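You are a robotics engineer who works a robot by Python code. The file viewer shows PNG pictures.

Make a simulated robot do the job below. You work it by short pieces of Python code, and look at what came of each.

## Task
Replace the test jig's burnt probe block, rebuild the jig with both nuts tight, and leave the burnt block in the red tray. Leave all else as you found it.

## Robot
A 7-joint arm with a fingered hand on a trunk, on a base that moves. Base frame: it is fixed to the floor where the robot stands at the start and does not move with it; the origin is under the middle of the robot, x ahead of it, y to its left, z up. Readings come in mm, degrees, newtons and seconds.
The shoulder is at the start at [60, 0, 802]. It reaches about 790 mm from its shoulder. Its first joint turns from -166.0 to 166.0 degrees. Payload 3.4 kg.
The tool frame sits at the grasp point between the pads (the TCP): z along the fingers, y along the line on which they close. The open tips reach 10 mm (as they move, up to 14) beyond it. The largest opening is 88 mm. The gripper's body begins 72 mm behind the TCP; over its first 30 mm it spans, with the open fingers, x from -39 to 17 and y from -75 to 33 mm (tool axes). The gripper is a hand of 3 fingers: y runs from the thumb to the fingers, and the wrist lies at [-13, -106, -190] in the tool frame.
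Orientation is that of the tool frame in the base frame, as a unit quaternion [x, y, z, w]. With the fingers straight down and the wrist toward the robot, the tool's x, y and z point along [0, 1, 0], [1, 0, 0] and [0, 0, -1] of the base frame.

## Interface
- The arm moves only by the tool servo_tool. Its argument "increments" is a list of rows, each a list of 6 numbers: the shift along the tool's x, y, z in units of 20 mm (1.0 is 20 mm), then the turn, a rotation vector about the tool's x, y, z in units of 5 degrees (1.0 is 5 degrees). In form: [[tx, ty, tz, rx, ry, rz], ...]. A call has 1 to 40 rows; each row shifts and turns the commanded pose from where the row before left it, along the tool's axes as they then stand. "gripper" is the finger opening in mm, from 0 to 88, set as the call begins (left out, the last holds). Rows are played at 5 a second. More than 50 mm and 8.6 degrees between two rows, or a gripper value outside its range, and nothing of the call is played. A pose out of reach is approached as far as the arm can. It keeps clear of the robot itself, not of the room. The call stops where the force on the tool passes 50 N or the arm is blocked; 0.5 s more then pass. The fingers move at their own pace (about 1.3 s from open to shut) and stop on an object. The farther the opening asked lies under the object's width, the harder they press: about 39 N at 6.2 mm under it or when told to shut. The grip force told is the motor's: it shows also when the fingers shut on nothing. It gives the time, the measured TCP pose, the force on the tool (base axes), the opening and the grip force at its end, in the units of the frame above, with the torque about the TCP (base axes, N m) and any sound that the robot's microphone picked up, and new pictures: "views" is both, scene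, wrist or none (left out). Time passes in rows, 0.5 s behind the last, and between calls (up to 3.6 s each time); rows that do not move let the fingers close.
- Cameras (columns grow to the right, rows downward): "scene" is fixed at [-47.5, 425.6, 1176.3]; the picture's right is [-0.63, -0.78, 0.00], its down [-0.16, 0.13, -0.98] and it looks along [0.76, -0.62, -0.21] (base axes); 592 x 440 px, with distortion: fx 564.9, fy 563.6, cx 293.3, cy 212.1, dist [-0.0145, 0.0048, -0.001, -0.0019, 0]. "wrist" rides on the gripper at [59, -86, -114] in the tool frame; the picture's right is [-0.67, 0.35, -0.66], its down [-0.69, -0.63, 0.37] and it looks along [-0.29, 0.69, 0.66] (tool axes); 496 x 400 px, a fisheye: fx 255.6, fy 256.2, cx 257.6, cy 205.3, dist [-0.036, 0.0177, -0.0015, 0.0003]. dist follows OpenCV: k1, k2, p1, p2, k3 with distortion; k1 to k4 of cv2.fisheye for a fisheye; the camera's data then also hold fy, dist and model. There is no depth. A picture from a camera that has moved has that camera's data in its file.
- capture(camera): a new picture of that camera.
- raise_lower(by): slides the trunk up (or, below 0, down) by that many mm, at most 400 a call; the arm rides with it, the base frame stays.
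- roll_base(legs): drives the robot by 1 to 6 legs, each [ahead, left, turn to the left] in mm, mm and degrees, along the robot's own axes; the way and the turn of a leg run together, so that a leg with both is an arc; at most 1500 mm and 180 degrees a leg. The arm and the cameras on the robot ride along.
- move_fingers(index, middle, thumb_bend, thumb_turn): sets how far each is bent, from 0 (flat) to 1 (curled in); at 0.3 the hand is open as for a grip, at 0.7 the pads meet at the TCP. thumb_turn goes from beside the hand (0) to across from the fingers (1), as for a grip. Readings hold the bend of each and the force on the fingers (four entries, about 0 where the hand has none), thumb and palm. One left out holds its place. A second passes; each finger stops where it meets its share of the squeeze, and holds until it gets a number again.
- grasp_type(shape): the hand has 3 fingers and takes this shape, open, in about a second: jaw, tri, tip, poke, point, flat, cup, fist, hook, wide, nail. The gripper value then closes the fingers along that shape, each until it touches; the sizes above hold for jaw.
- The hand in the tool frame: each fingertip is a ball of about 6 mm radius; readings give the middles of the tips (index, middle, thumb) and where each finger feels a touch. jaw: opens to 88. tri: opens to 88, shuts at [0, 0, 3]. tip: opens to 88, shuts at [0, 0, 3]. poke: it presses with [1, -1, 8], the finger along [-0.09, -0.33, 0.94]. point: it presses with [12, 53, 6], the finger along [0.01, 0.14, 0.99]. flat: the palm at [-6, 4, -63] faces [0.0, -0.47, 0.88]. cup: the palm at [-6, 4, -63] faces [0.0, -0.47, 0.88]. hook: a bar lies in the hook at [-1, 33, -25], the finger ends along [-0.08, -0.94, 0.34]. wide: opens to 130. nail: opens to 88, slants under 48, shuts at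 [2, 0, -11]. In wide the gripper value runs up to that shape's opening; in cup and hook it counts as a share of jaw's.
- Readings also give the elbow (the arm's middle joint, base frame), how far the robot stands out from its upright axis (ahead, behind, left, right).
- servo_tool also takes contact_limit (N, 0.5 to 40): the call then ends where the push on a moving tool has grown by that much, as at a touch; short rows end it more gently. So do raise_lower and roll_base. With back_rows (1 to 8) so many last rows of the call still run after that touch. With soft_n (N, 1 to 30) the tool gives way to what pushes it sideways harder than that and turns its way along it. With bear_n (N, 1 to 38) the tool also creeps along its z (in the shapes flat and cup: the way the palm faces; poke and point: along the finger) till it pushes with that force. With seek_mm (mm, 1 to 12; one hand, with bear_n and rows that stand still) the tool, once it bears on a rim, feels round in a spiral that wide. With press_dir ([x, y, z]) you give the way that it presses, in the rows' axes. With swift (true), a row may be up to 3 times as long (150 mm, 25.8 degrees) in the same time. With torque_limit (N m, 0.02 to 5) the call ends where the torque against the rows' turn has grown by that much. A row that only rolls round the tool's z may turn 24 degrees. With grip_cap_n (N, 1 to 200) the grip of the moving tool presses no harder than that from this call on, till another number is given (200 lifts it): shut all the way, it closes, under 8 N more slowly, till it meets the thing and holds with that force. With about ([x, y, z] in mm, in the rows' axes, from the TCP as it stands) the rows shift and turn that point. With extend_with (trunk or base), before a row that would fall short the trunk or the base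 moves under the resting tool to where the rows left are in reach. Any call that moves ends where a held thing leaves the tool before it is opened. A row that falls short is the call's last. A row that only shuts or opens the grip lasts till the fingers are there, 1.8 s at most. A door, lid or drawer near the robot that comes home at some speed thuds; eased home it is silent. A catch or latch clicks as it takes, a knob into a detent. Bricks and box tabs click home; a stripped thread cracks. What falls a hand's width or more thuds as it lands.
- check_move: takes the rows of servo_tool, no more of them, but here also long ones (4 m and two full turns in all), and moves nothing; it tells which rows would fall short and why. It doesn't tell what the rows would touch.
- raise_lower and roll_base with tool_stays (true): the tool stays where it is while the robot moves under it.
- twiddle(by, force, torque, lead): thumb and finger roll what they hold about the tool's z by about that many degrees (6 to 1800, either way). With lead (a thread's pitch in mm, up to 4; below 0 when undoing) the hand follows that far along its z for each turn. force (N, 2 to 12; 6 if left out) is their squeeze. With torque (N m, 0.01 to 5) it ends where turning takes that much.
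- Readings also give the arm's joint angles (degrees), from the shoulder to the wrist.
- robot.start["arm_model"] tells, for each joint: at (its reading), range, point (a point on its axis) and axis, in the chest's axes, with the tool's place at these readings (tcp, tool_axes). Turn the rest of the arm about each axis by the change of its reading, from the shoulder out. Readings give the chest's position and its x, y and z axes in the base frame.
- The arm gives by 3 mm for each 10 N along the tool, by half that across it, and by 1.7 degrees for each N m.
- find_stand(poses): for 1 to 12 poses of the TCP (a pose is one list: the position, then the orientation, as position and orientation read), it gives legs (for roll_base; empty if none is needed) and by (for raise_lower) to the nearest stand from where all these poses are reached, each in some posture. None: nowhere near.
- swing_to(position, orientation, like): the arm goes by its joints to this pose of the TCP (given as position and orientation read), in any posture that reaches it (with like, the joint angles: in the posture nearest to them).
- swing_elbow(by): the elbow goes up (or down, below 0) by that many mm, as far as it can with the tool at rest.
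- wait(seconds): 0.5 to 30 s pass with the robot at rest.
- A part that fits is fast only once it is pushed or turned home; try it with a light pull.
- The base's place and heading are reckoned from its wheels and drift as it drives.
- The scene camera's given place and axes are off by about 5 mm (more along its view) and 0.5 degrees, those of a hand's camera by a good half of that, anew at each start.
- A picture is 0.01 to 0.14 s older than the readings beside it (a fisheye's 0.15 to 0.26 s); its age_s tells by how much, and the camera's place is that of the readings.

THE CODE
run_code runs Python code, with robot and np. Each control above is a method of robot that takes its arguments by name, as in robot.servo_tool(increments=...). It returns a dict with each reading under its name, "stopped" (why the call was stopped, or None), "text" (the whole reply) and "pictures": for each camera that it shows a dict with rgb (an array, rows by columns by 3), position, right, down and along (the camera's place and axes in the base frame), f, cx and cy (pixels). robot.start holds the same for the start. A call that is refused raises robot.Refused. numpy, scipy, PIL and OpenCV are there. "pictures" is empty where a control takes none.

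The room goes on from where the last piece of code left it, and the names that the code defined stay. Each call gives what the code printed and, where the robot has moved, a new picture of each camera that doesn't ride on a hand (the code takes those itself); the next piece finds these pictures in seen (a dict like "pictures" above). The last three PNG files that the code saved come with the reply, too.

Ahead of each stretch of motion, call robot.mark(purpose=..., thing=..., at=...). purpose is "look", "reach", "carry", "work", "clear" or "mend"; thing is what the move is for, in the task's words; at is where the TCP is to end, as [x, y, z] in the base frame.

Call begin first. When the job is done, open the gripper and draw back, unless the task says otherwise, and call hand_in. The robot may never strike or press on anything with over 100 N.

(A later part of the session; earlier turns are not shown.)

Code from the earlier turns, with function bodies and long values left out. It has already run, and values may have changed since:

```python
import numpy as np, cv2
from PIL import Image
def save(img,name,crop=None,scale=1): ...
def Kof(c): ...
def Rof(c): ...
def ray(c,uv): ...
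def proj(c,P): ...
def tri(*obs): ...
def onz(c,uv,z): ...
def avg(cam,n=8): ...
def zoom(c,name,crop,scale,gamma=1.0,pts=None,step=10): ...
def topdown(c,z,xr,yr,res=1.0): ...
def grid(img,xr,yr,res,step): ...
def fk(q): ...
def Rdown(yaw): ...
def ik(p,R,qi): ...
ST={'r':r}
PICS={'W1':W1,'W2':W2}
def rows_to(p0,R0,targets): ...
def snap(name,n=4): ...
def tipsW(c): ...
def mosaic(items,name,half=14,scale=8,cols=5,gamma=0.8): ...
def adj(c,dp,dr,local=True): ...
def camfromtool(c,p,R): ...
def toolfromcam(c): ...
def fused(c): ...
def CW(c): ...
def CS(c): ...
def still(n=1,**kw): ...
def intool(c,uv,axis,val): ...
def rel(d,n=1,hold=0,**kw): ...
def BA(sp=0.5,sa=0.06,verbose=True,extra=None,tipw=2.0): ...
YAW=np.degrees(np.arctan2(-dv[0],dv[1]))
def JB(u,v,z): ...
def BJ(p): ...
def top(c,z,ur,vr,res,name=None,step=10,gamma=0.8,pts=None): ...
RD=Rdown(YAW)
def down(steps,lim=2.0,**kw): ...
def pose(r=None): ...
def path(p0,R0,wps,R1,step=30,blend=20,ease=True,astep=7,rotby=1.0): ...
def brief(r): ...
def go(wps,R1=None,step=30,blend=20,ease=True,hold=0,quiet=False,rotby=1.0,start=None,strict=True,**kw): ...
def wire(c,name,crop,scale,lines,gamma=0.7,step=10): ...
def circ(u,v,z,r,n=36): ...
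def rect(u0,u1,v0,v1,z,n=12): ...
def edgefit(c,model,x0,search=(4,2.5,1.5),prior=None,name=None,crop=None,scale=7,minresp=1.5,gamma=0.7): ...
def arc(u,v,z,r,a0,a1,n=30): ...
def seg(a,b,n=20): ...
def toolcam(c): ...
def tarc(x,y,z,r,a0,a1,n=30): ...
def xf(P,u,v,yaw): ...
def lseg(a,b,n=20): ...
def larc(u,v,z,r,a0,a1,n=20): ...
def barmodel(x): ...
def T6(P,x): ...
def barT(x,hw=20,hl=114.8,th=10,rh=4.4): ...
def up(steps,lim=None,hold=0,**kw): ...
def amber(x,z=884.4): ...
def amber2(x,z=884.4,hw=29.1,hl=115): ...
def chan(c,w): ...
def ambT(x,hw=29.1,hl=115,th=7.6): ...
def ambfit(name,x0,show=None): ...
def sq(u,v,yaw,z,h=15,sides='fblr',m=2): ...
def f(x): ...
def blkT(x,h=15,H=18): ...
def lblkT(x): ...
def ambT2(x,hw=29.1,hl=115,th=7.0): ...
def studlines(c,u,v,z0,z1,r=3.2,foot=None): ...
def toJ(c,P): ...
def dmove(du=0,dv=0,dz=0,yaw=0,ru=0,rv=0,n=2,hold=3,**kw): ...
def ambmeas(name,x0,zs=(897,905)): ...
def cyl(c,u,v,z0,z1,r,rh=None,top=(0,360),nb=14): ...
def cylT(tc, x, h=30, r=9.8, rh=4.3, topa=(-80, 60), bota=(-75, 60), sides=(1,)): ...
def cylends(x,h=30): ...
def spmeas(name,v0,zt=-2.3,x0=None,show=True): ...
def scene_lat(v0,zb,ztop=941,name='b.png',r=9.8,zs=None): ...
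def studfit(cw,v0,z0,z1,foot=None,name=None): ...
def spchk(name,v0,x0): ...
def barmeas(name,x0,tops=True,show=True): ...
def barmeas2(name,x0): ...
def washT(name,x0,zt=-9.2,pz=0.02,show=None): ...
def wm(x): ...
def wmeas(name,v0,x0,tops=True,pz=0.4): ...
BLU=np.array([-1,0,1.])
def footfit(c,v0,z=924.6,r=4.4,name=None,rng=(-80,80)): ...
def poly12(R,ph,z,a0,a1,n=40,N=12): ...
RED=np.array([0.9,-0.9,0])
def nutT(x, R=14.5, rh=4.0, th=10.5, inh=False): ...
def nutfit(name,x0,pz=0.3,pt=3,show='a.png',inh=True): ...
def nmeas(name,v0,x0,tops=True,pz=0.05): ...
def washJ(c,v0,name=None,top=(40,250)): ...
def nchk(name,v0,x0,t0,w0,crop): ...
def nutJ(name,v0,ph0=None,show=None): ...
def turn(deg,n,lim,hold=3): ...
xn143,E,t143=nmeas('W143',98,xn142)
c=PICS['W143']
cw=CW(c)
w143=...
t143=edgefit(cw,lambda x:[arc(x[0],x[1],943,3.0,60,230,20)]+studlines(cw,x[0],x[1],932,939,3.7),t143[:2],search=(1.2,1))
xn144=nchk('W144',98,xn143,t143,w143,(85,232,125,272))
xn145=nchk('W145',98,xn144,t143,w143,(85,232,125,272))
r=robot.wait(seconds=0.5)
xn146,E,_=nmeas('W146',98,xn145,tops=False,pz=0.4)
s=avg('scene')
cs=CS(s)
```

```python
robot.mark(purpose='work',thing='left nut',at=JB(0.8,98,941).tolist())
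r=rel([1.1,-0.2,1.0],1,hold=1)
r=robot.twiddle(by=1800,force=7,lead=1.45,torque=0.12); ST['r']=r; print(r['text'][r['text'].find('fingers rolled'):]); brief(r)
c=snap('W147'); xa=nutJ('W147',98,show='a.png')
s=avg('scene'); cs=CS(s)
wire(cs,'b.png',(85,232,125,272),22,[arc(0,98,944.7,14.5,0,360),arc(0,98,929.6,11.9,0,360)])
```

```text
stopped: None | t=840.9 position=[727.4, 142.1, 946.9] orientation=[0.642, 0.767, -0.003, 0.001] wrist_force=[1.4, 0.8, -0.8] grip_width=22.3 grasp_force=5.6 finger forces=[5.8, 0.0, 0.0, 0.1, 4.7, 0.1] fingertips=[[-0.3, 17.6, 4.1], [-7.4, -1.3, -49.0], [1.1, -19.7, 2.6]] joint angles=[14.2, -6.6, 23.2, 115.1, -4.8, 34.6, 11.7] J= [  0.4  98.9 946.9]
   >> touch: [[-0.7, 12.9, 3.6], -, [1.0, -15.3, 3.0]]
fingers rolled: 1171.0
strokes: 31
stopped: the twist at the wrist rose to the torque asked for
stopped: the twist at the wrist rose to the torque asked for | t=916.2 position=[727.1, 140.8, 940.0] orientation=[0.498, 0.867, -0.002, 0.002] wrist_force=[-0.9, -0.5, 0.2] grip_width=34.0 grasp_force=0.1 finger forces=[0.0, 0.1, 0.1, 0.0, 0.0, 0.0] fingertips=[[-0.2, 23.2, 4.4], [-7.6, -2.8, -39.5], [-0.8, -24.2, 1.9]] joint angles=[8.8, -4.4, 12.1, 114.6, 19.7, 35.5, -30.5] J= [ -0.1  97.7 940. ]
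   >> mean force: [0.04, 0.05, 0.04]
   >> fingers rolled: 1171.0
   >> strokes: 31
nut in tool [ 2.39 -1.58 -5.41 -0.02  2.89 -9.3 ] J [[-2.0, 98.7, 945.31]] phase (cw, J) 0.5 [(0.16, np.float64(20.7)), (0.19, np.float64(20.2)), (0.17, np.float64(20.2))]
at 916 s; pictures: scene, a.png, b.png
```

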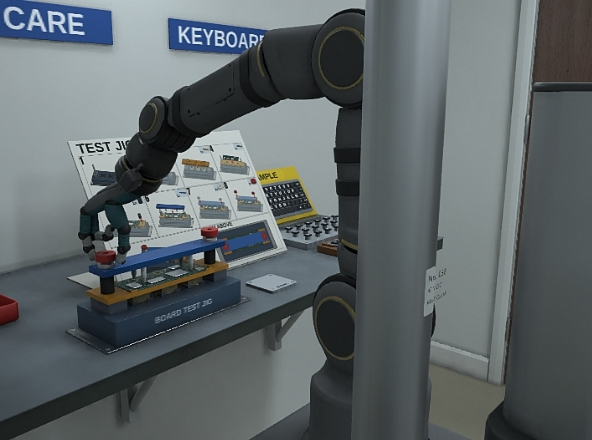

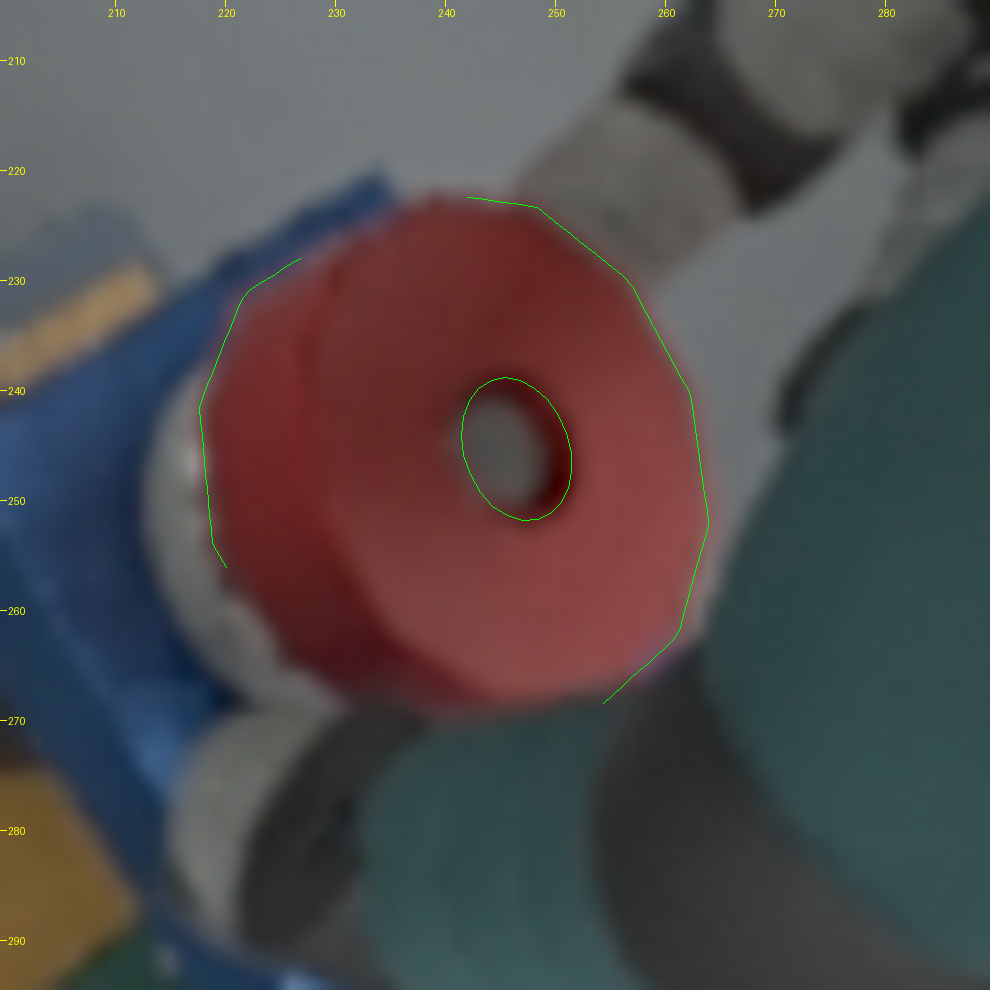

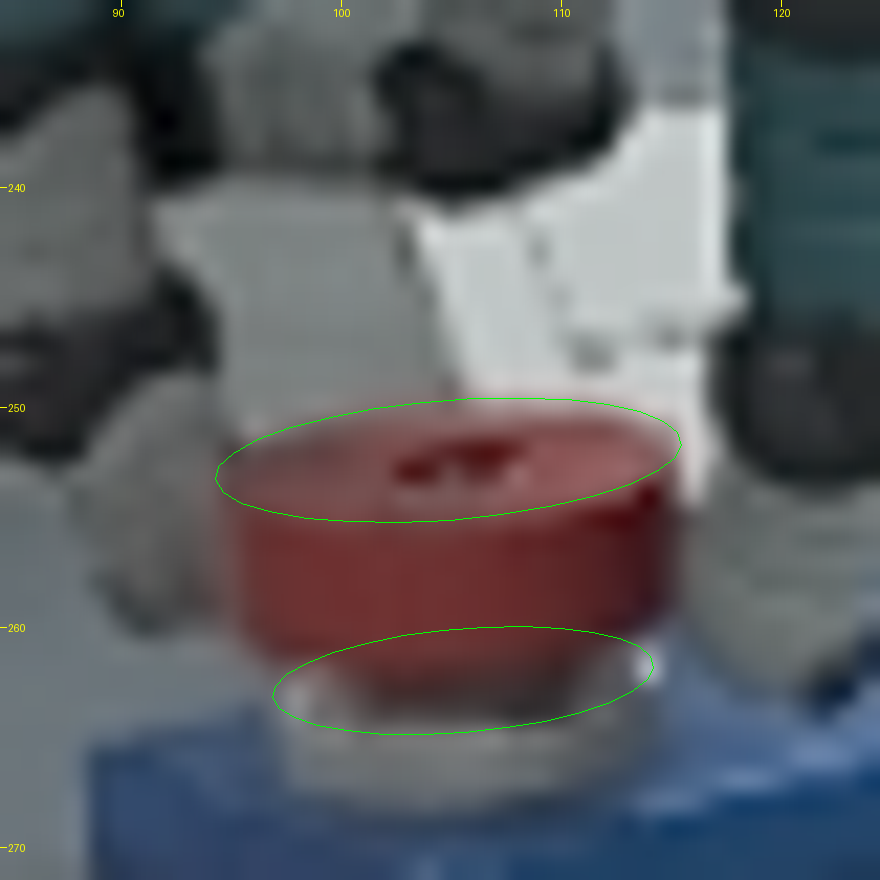

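```python
r=robot.servo_tool(increments=[[0.8/20,-0.1/20,-0.5/20,0,0,-4/5]]*2+[[0.]*6]*2); ST['r']=r
r=still(3,gripper=0,grip_cap_n=22); print('torque',r['wrist_torque'])
snap('W148'); xa=nutJ('W148',98)
r=turn(26,14,0.28)
snap('W149'); xb=nutJ('W149',98,show='a.png')
```

```text
stopped: None | t=918.5 position=[726.5, 141.4, 941.5] orientation=[0.436, 0.9, -0.001, 0.005] wrist_force=[0.5, 0.2, 0.4] grip_width=21.2 grasp_force=22.0 finger forces=[20.5, 0.0, 0.0, 0.1, 20.0, 0.0] fingertips=[[0.0, 16.0, 3.3], [-7.6, -2.9, -45.3], [0.6, -16.5, 1.8]] joint angles=[8.5, -3.1, 9.9, 113.1, 26.8, 39.1, -44.2] J= [ -0.6  98.4 941.5]
   >> mean force: [0.65, 0.22, 0.2]
   >> touch: [[-0.2, 14.0, 3.4], -, [-0.7, -14.1, 2.0]]
torque [0.0, 0.01, -0.04]
nut in tool [ 0.52  0.68 -2.16  0.1   0.08 -1.38] J [[0.27, 98.71, 943.94]] phase (cw, J) 0.4 [(0.22, np.float64(28.6)), (0.23, np.float64(28.4)), (0.24, np.float64(28.4))]
stopped: stopped in row 13: the torque grew by the amount asked; the commanded pose is now the measured one | t=922.7 position=[726.4, 141.7, 941.4] orientation=[0.598, 0.802, 0.001, 0.005] wrist_force=[0.2, -1.0, 0.3] grip_width=20.3 grasp_force=22.3 finger forces=[22.3, 0.1, 0.0, 0.0, 22.6, 0.0] fingertips=[[2.5, 15.8, 3.0], [-6.8, -2.7, -49.3], [-2.4, -17.2, 2.8]] joint angles=[10.4, -6.4, 17.9, 116.4, 2.7, 32.3, -1.4] J= [ -0.6  98.7 941.4]
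   >> touch: [[1.0, 14.1, 2.7], -, [-1.2, -13.8, 2.0]]
torque [-0.01, 0.0, 0.29] yaw cw -6.6
nut in tool [ 0.44 -0.4  -3.34 -0.06 -0.11  5.42] J [[-0.53, 98.77, 945.03]] phase (cw, J) 28.9 [(0.23, np.float64(5.8)), (0.22, np.float64(5.4)), (0.23, np.float64(5.5))]
at 923 s; pictures: scene, a.png
```

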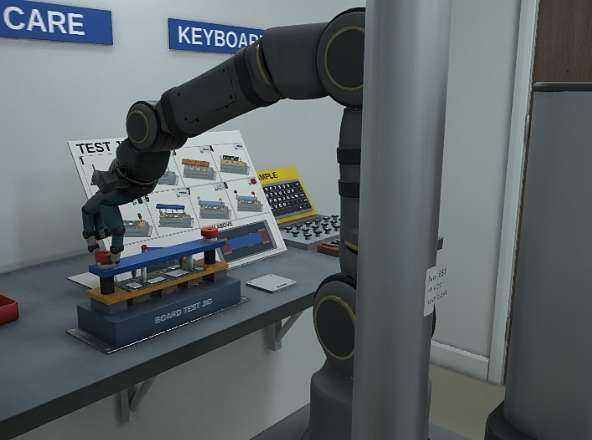

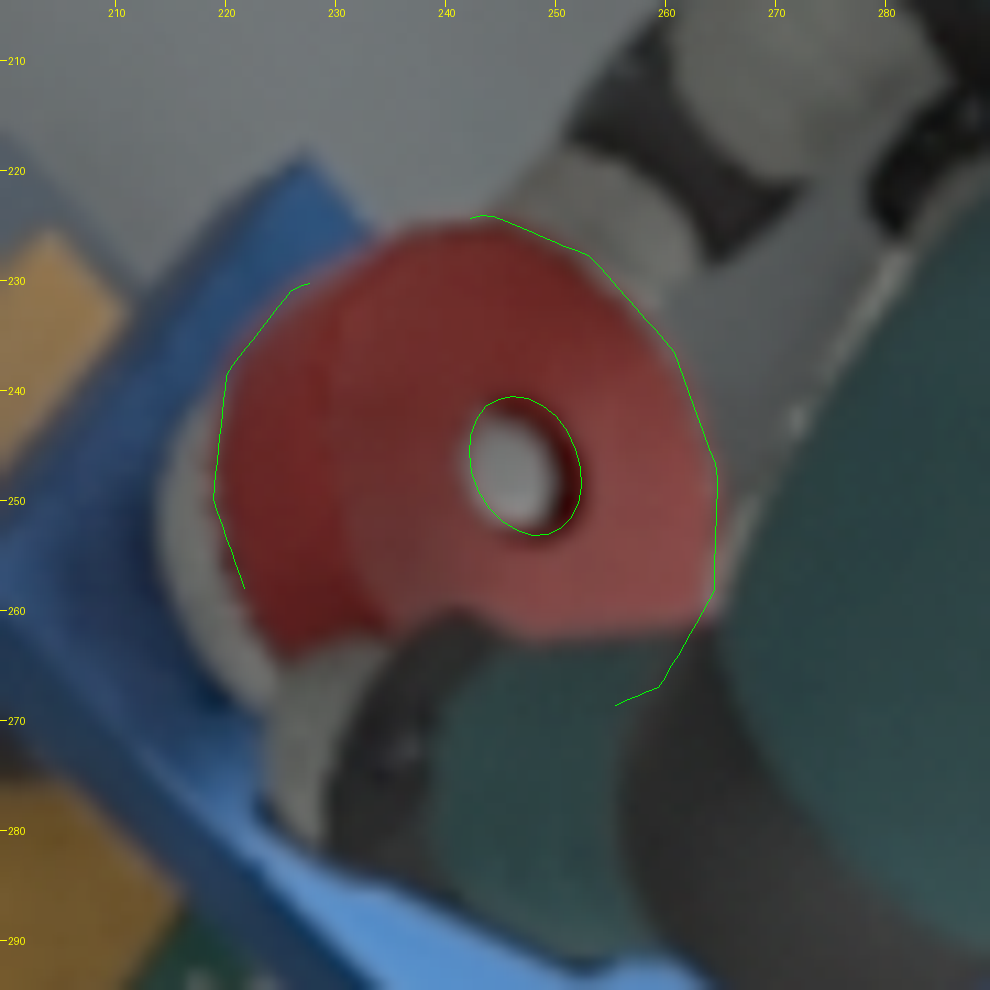

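```python
robot.mark(purpose='clear',thing='test jig',at=JB(-150,30,1060).tolist())
r=still(1,gripper=50)
snap('W150'); xb=nutJ('W150',98)
r=go([JB(-0.5,98.5,1000),JB(-150,30,1060)],RD,step=26,blend=25,hold=4,gripper=88,grip_cap_n=200)
c=snap('W151'); zoom(c,'a.png',(0,0,496,400),2.3,0.7)
s=avg('scene'); PICS['Send']=s; zoom(s,'b.png',(70,215,245,345),6.5,0.8)
zoom(PICS['S'],'c.png',(70,215,245,345),6.5,0.8)
```

```text
stopped: None | t=924.2 position=[726.4, 141.7, 941.5] orientation=[0.602, 0.799, 0.0, 0.005] wrist_force=[0.6, 0.1, 0.4] grip_width=50.6 grasp_force=0.1 finger forces=[0.0, 0.0, 0.0, 0.1, 0.1, 0.0] fingertips=[[0.6, 31.2, 4.1], [-6.8, -3.0, -40.8], [0.2, -32.1, 1.5]] joint angles=[10.5, -6.4, 18.1, 116.4, 2.0, 32.4, -0.4] J= [ -0.6  98.7 941.5]
   >> mean force: [-0.07, 0.01, 0.21]
nut in tool [ 0.73 -0.62 -3.58  0.1  -2.46 12.45] J [[-1.44, 98.54, 944.92]] phase (cw, J) 6.4 [(0.23, np.float64(11.5)), (0.18, np.float64(12.4)), (0.23, np.float64(12.1))]
stopped: None | t=928.8 position=[589.8, 48.7, 1061.7] orientation=[0.644, 0.765, 0.004, -0.001] wrist_force=[-0.3, 0.7, 0.6] grip_width=83.3 grasp_force=0.0 finger forces=[0.0, 0.1, 0.0, 0.0, 0.1, 0.1] fingertips=[[0.6, 49.7, 2.1], [-6.7, -2.8, -40.3], [0.6, -50.1, 1.3]] joint angles=[-45.6, -48.1, -22.2, 120.7, -32.5, 70.7, 26.1] J= [-151.3   30.9 1061.7]
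   >> mean force: [-0.18, 0.01, -0.22]
   err [-0.8  0.3  1.5] ang [ 0.38 -0.21 -0.25] J [-150.7   30.4 1061.5]
at 929 s; pictures: scene, a.png, b.png, c.png
```

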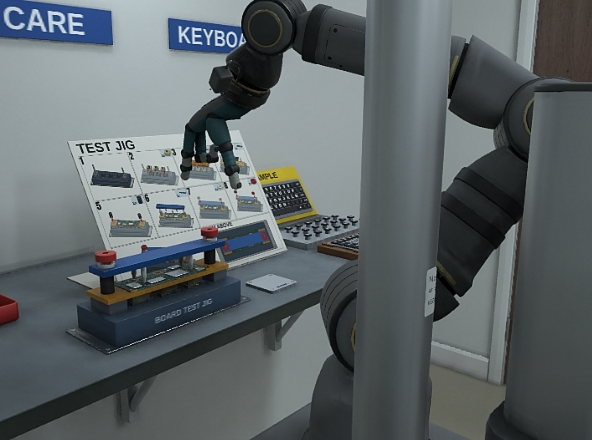

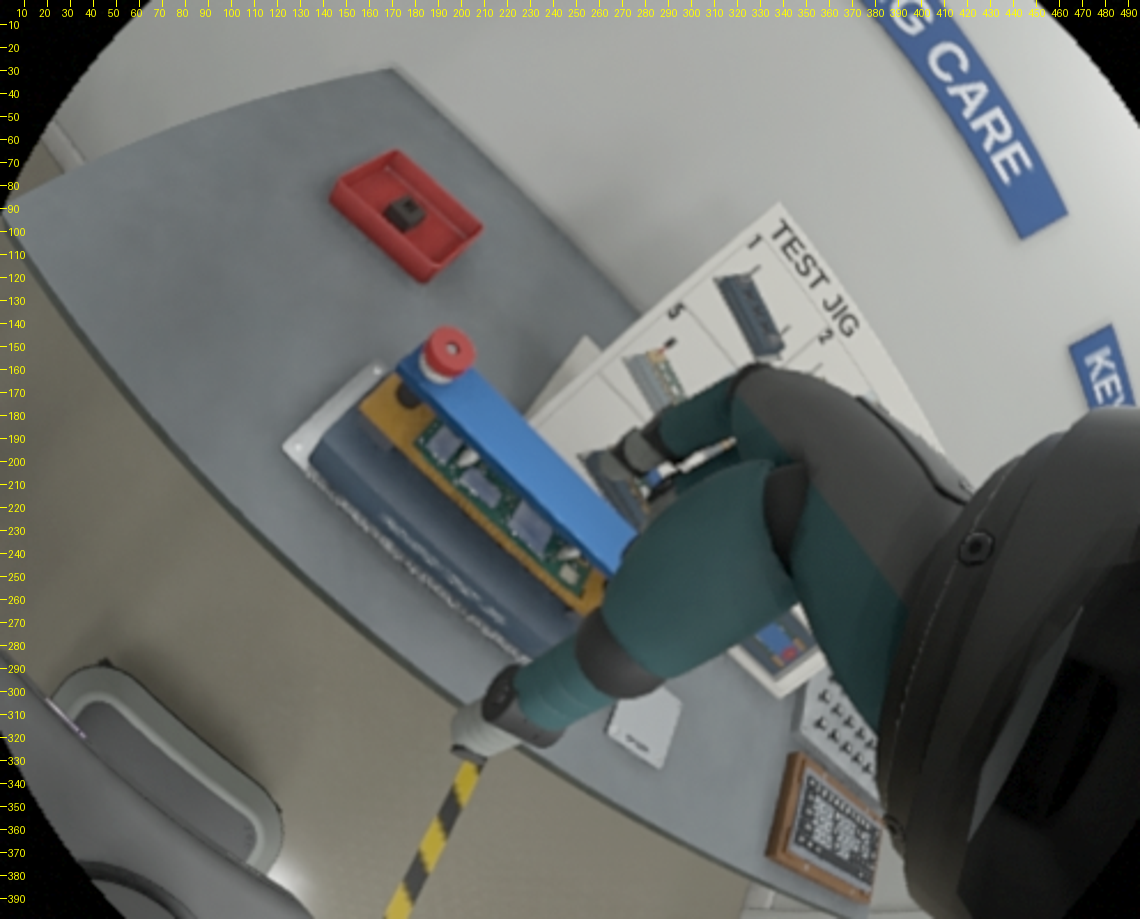

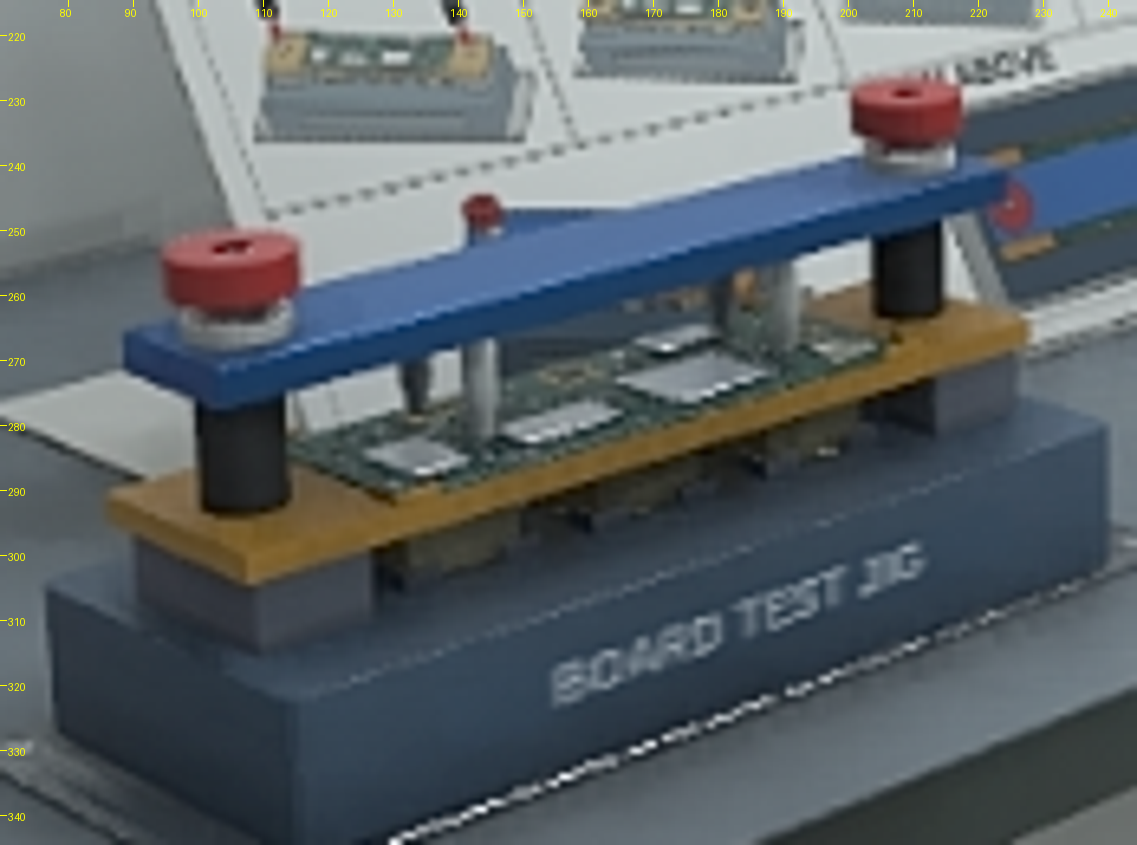

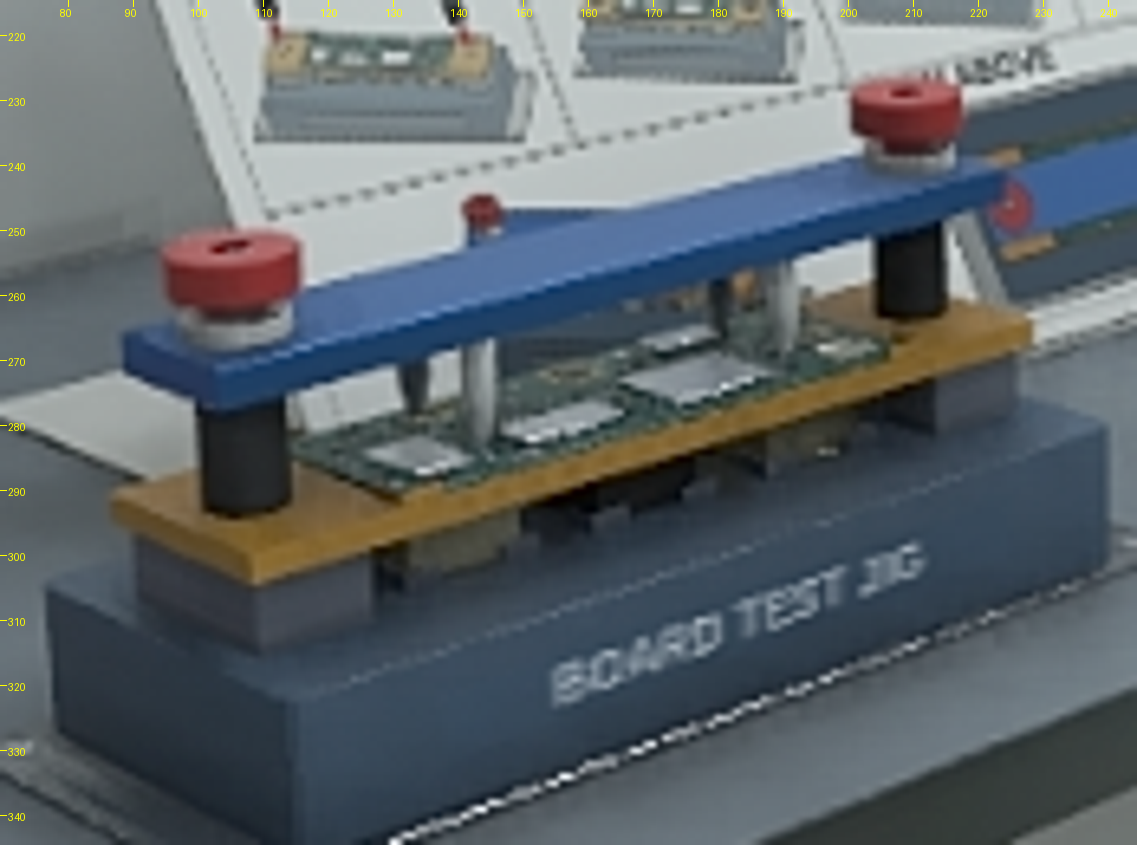

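```python
A=PICS['S']['rgb']; B=PICS['Send']['rgb']
im=np.vstack([A[120:400,0:380],B[120:400,0:380]]).astype(np.uint8)
Image.fromarray(im).resize((int(380*2.2),int(560*2.2)),Image.BICUBIC).save('a.png')
def crop(k,x):
    tc=toolcam(PICS[k]); uv=proj(tc,x[:3]); img=(255*(PICS[k]['rgb']/255.)**0.7).astype(np.uint8)
    return np.array(Image.fromarray(img).crop((int(uv[0])-36,int(uv[1])-30,int(uv[0])+24,int(uv[1])+30)).resize((480,480),Image.BICUBIC))
T=[]
for k,v0 in [('W13',98),('W148',98),('W149',98),('W150',98)]:
    x=nutJ(k,v0); T.append(crop(k,x))
Image.fromarray(np.vstack([np.hstack(T[:2]),np.hstack(T[2:])])).save('b.png')
for nm in ('S','Send'):
    cs=chan(CS(PICS[nm]),RED)
    for v0 in (98,-98):
        def m(x):
            P=JB(0,v0,0); d=np.array(cs['position'])[:2]-P[:2]; a0=np.degrees(np.arctan2(d[1],d[0]))-YAW
            return [arc(0,v0,x[0],14.5,a0+120,a0+240,20),arc(0,v0,x[0]-9.6,14.5,a0-70,a0-35,8),arc(0,v0,x[0]-9.6,14.5,a0+35,a0+70,8)]
        print(nm,v0,end=''); edgefit(cs,m,[944.7],search=(2,1.5,1))
```

```text
nut in tool [-0.2  -0.36 -4.48 -0.06  0.02 13.89] J [[-0.04, 99.13, 944.78]] phase (cw, J) 13.8 [(0.13, np.float64(13.9)), (0.13, np.float64(13.8)), (0.14, np.float64(13.7))]
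nut in tool [ 0.52  0.68 -2.16  0.1   0.08 -1.38] J [[0.27, 98.71, 943.94]] phase (cw, J) 0.4 [(0.22, np.float64(28.6)), (0.23, np.float64(28.4)), (0.24, np.float64(28.4))]
nut in tool [ 0.44 -0.4  -3.34 -0.06 -0.11  5.42] J [[-0.53, 98.77, 945.03]] phase (cw, J) 28.9 [(0.23, np.float64(5.8)), (0.22, np.float64(5.4)), (0.23, np.float64(5.5))]
nut in tool [ 0.73 -0.62 -3.58  0.1  -2.46 12.45] J [[-1.44, 98.54, 944.92]] phase (cw, J) 6.4 [(0.23, np.float64(11.5)), (0.18, np.float64(12.4)), (0.23, np.float64(12.1))]
S 98   fit [944.43] n 35 / 36 med 0.09
S -98   fit [944.69] n 36 / 36 med 0.1
Send 98   fit [944.38] n 34 / 36 med 0.1
Send -98   fit [944.71] n 36 / 36 med 0.1
at 929 s; pictures: a.png, b.png
```

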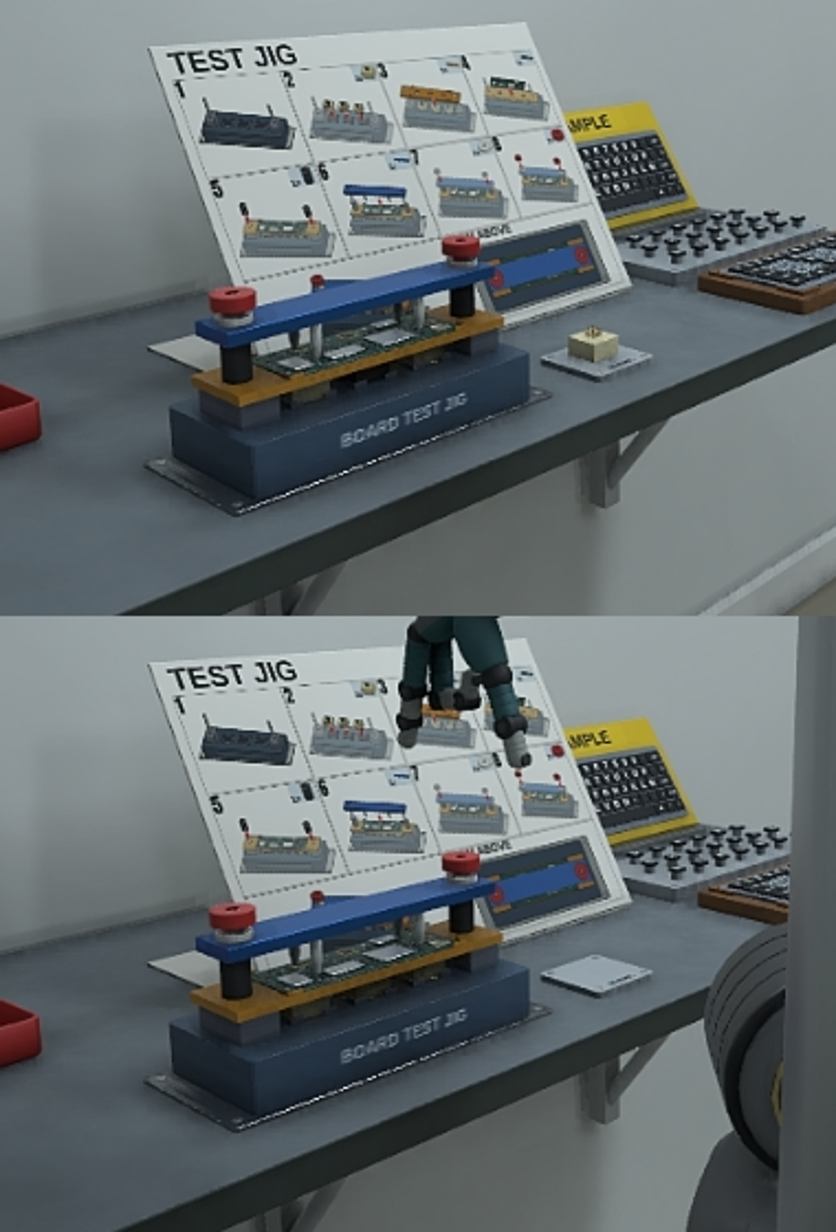

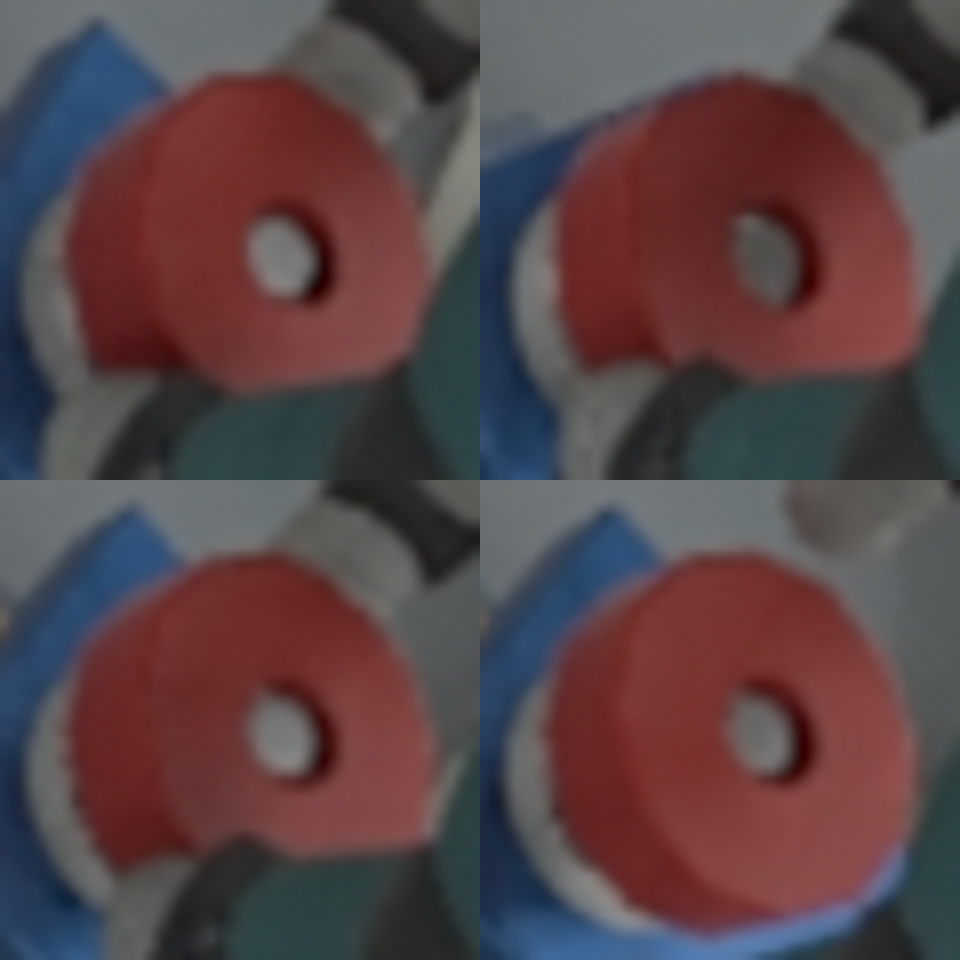

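Request:
hand_in()

```text
Handed in.
```

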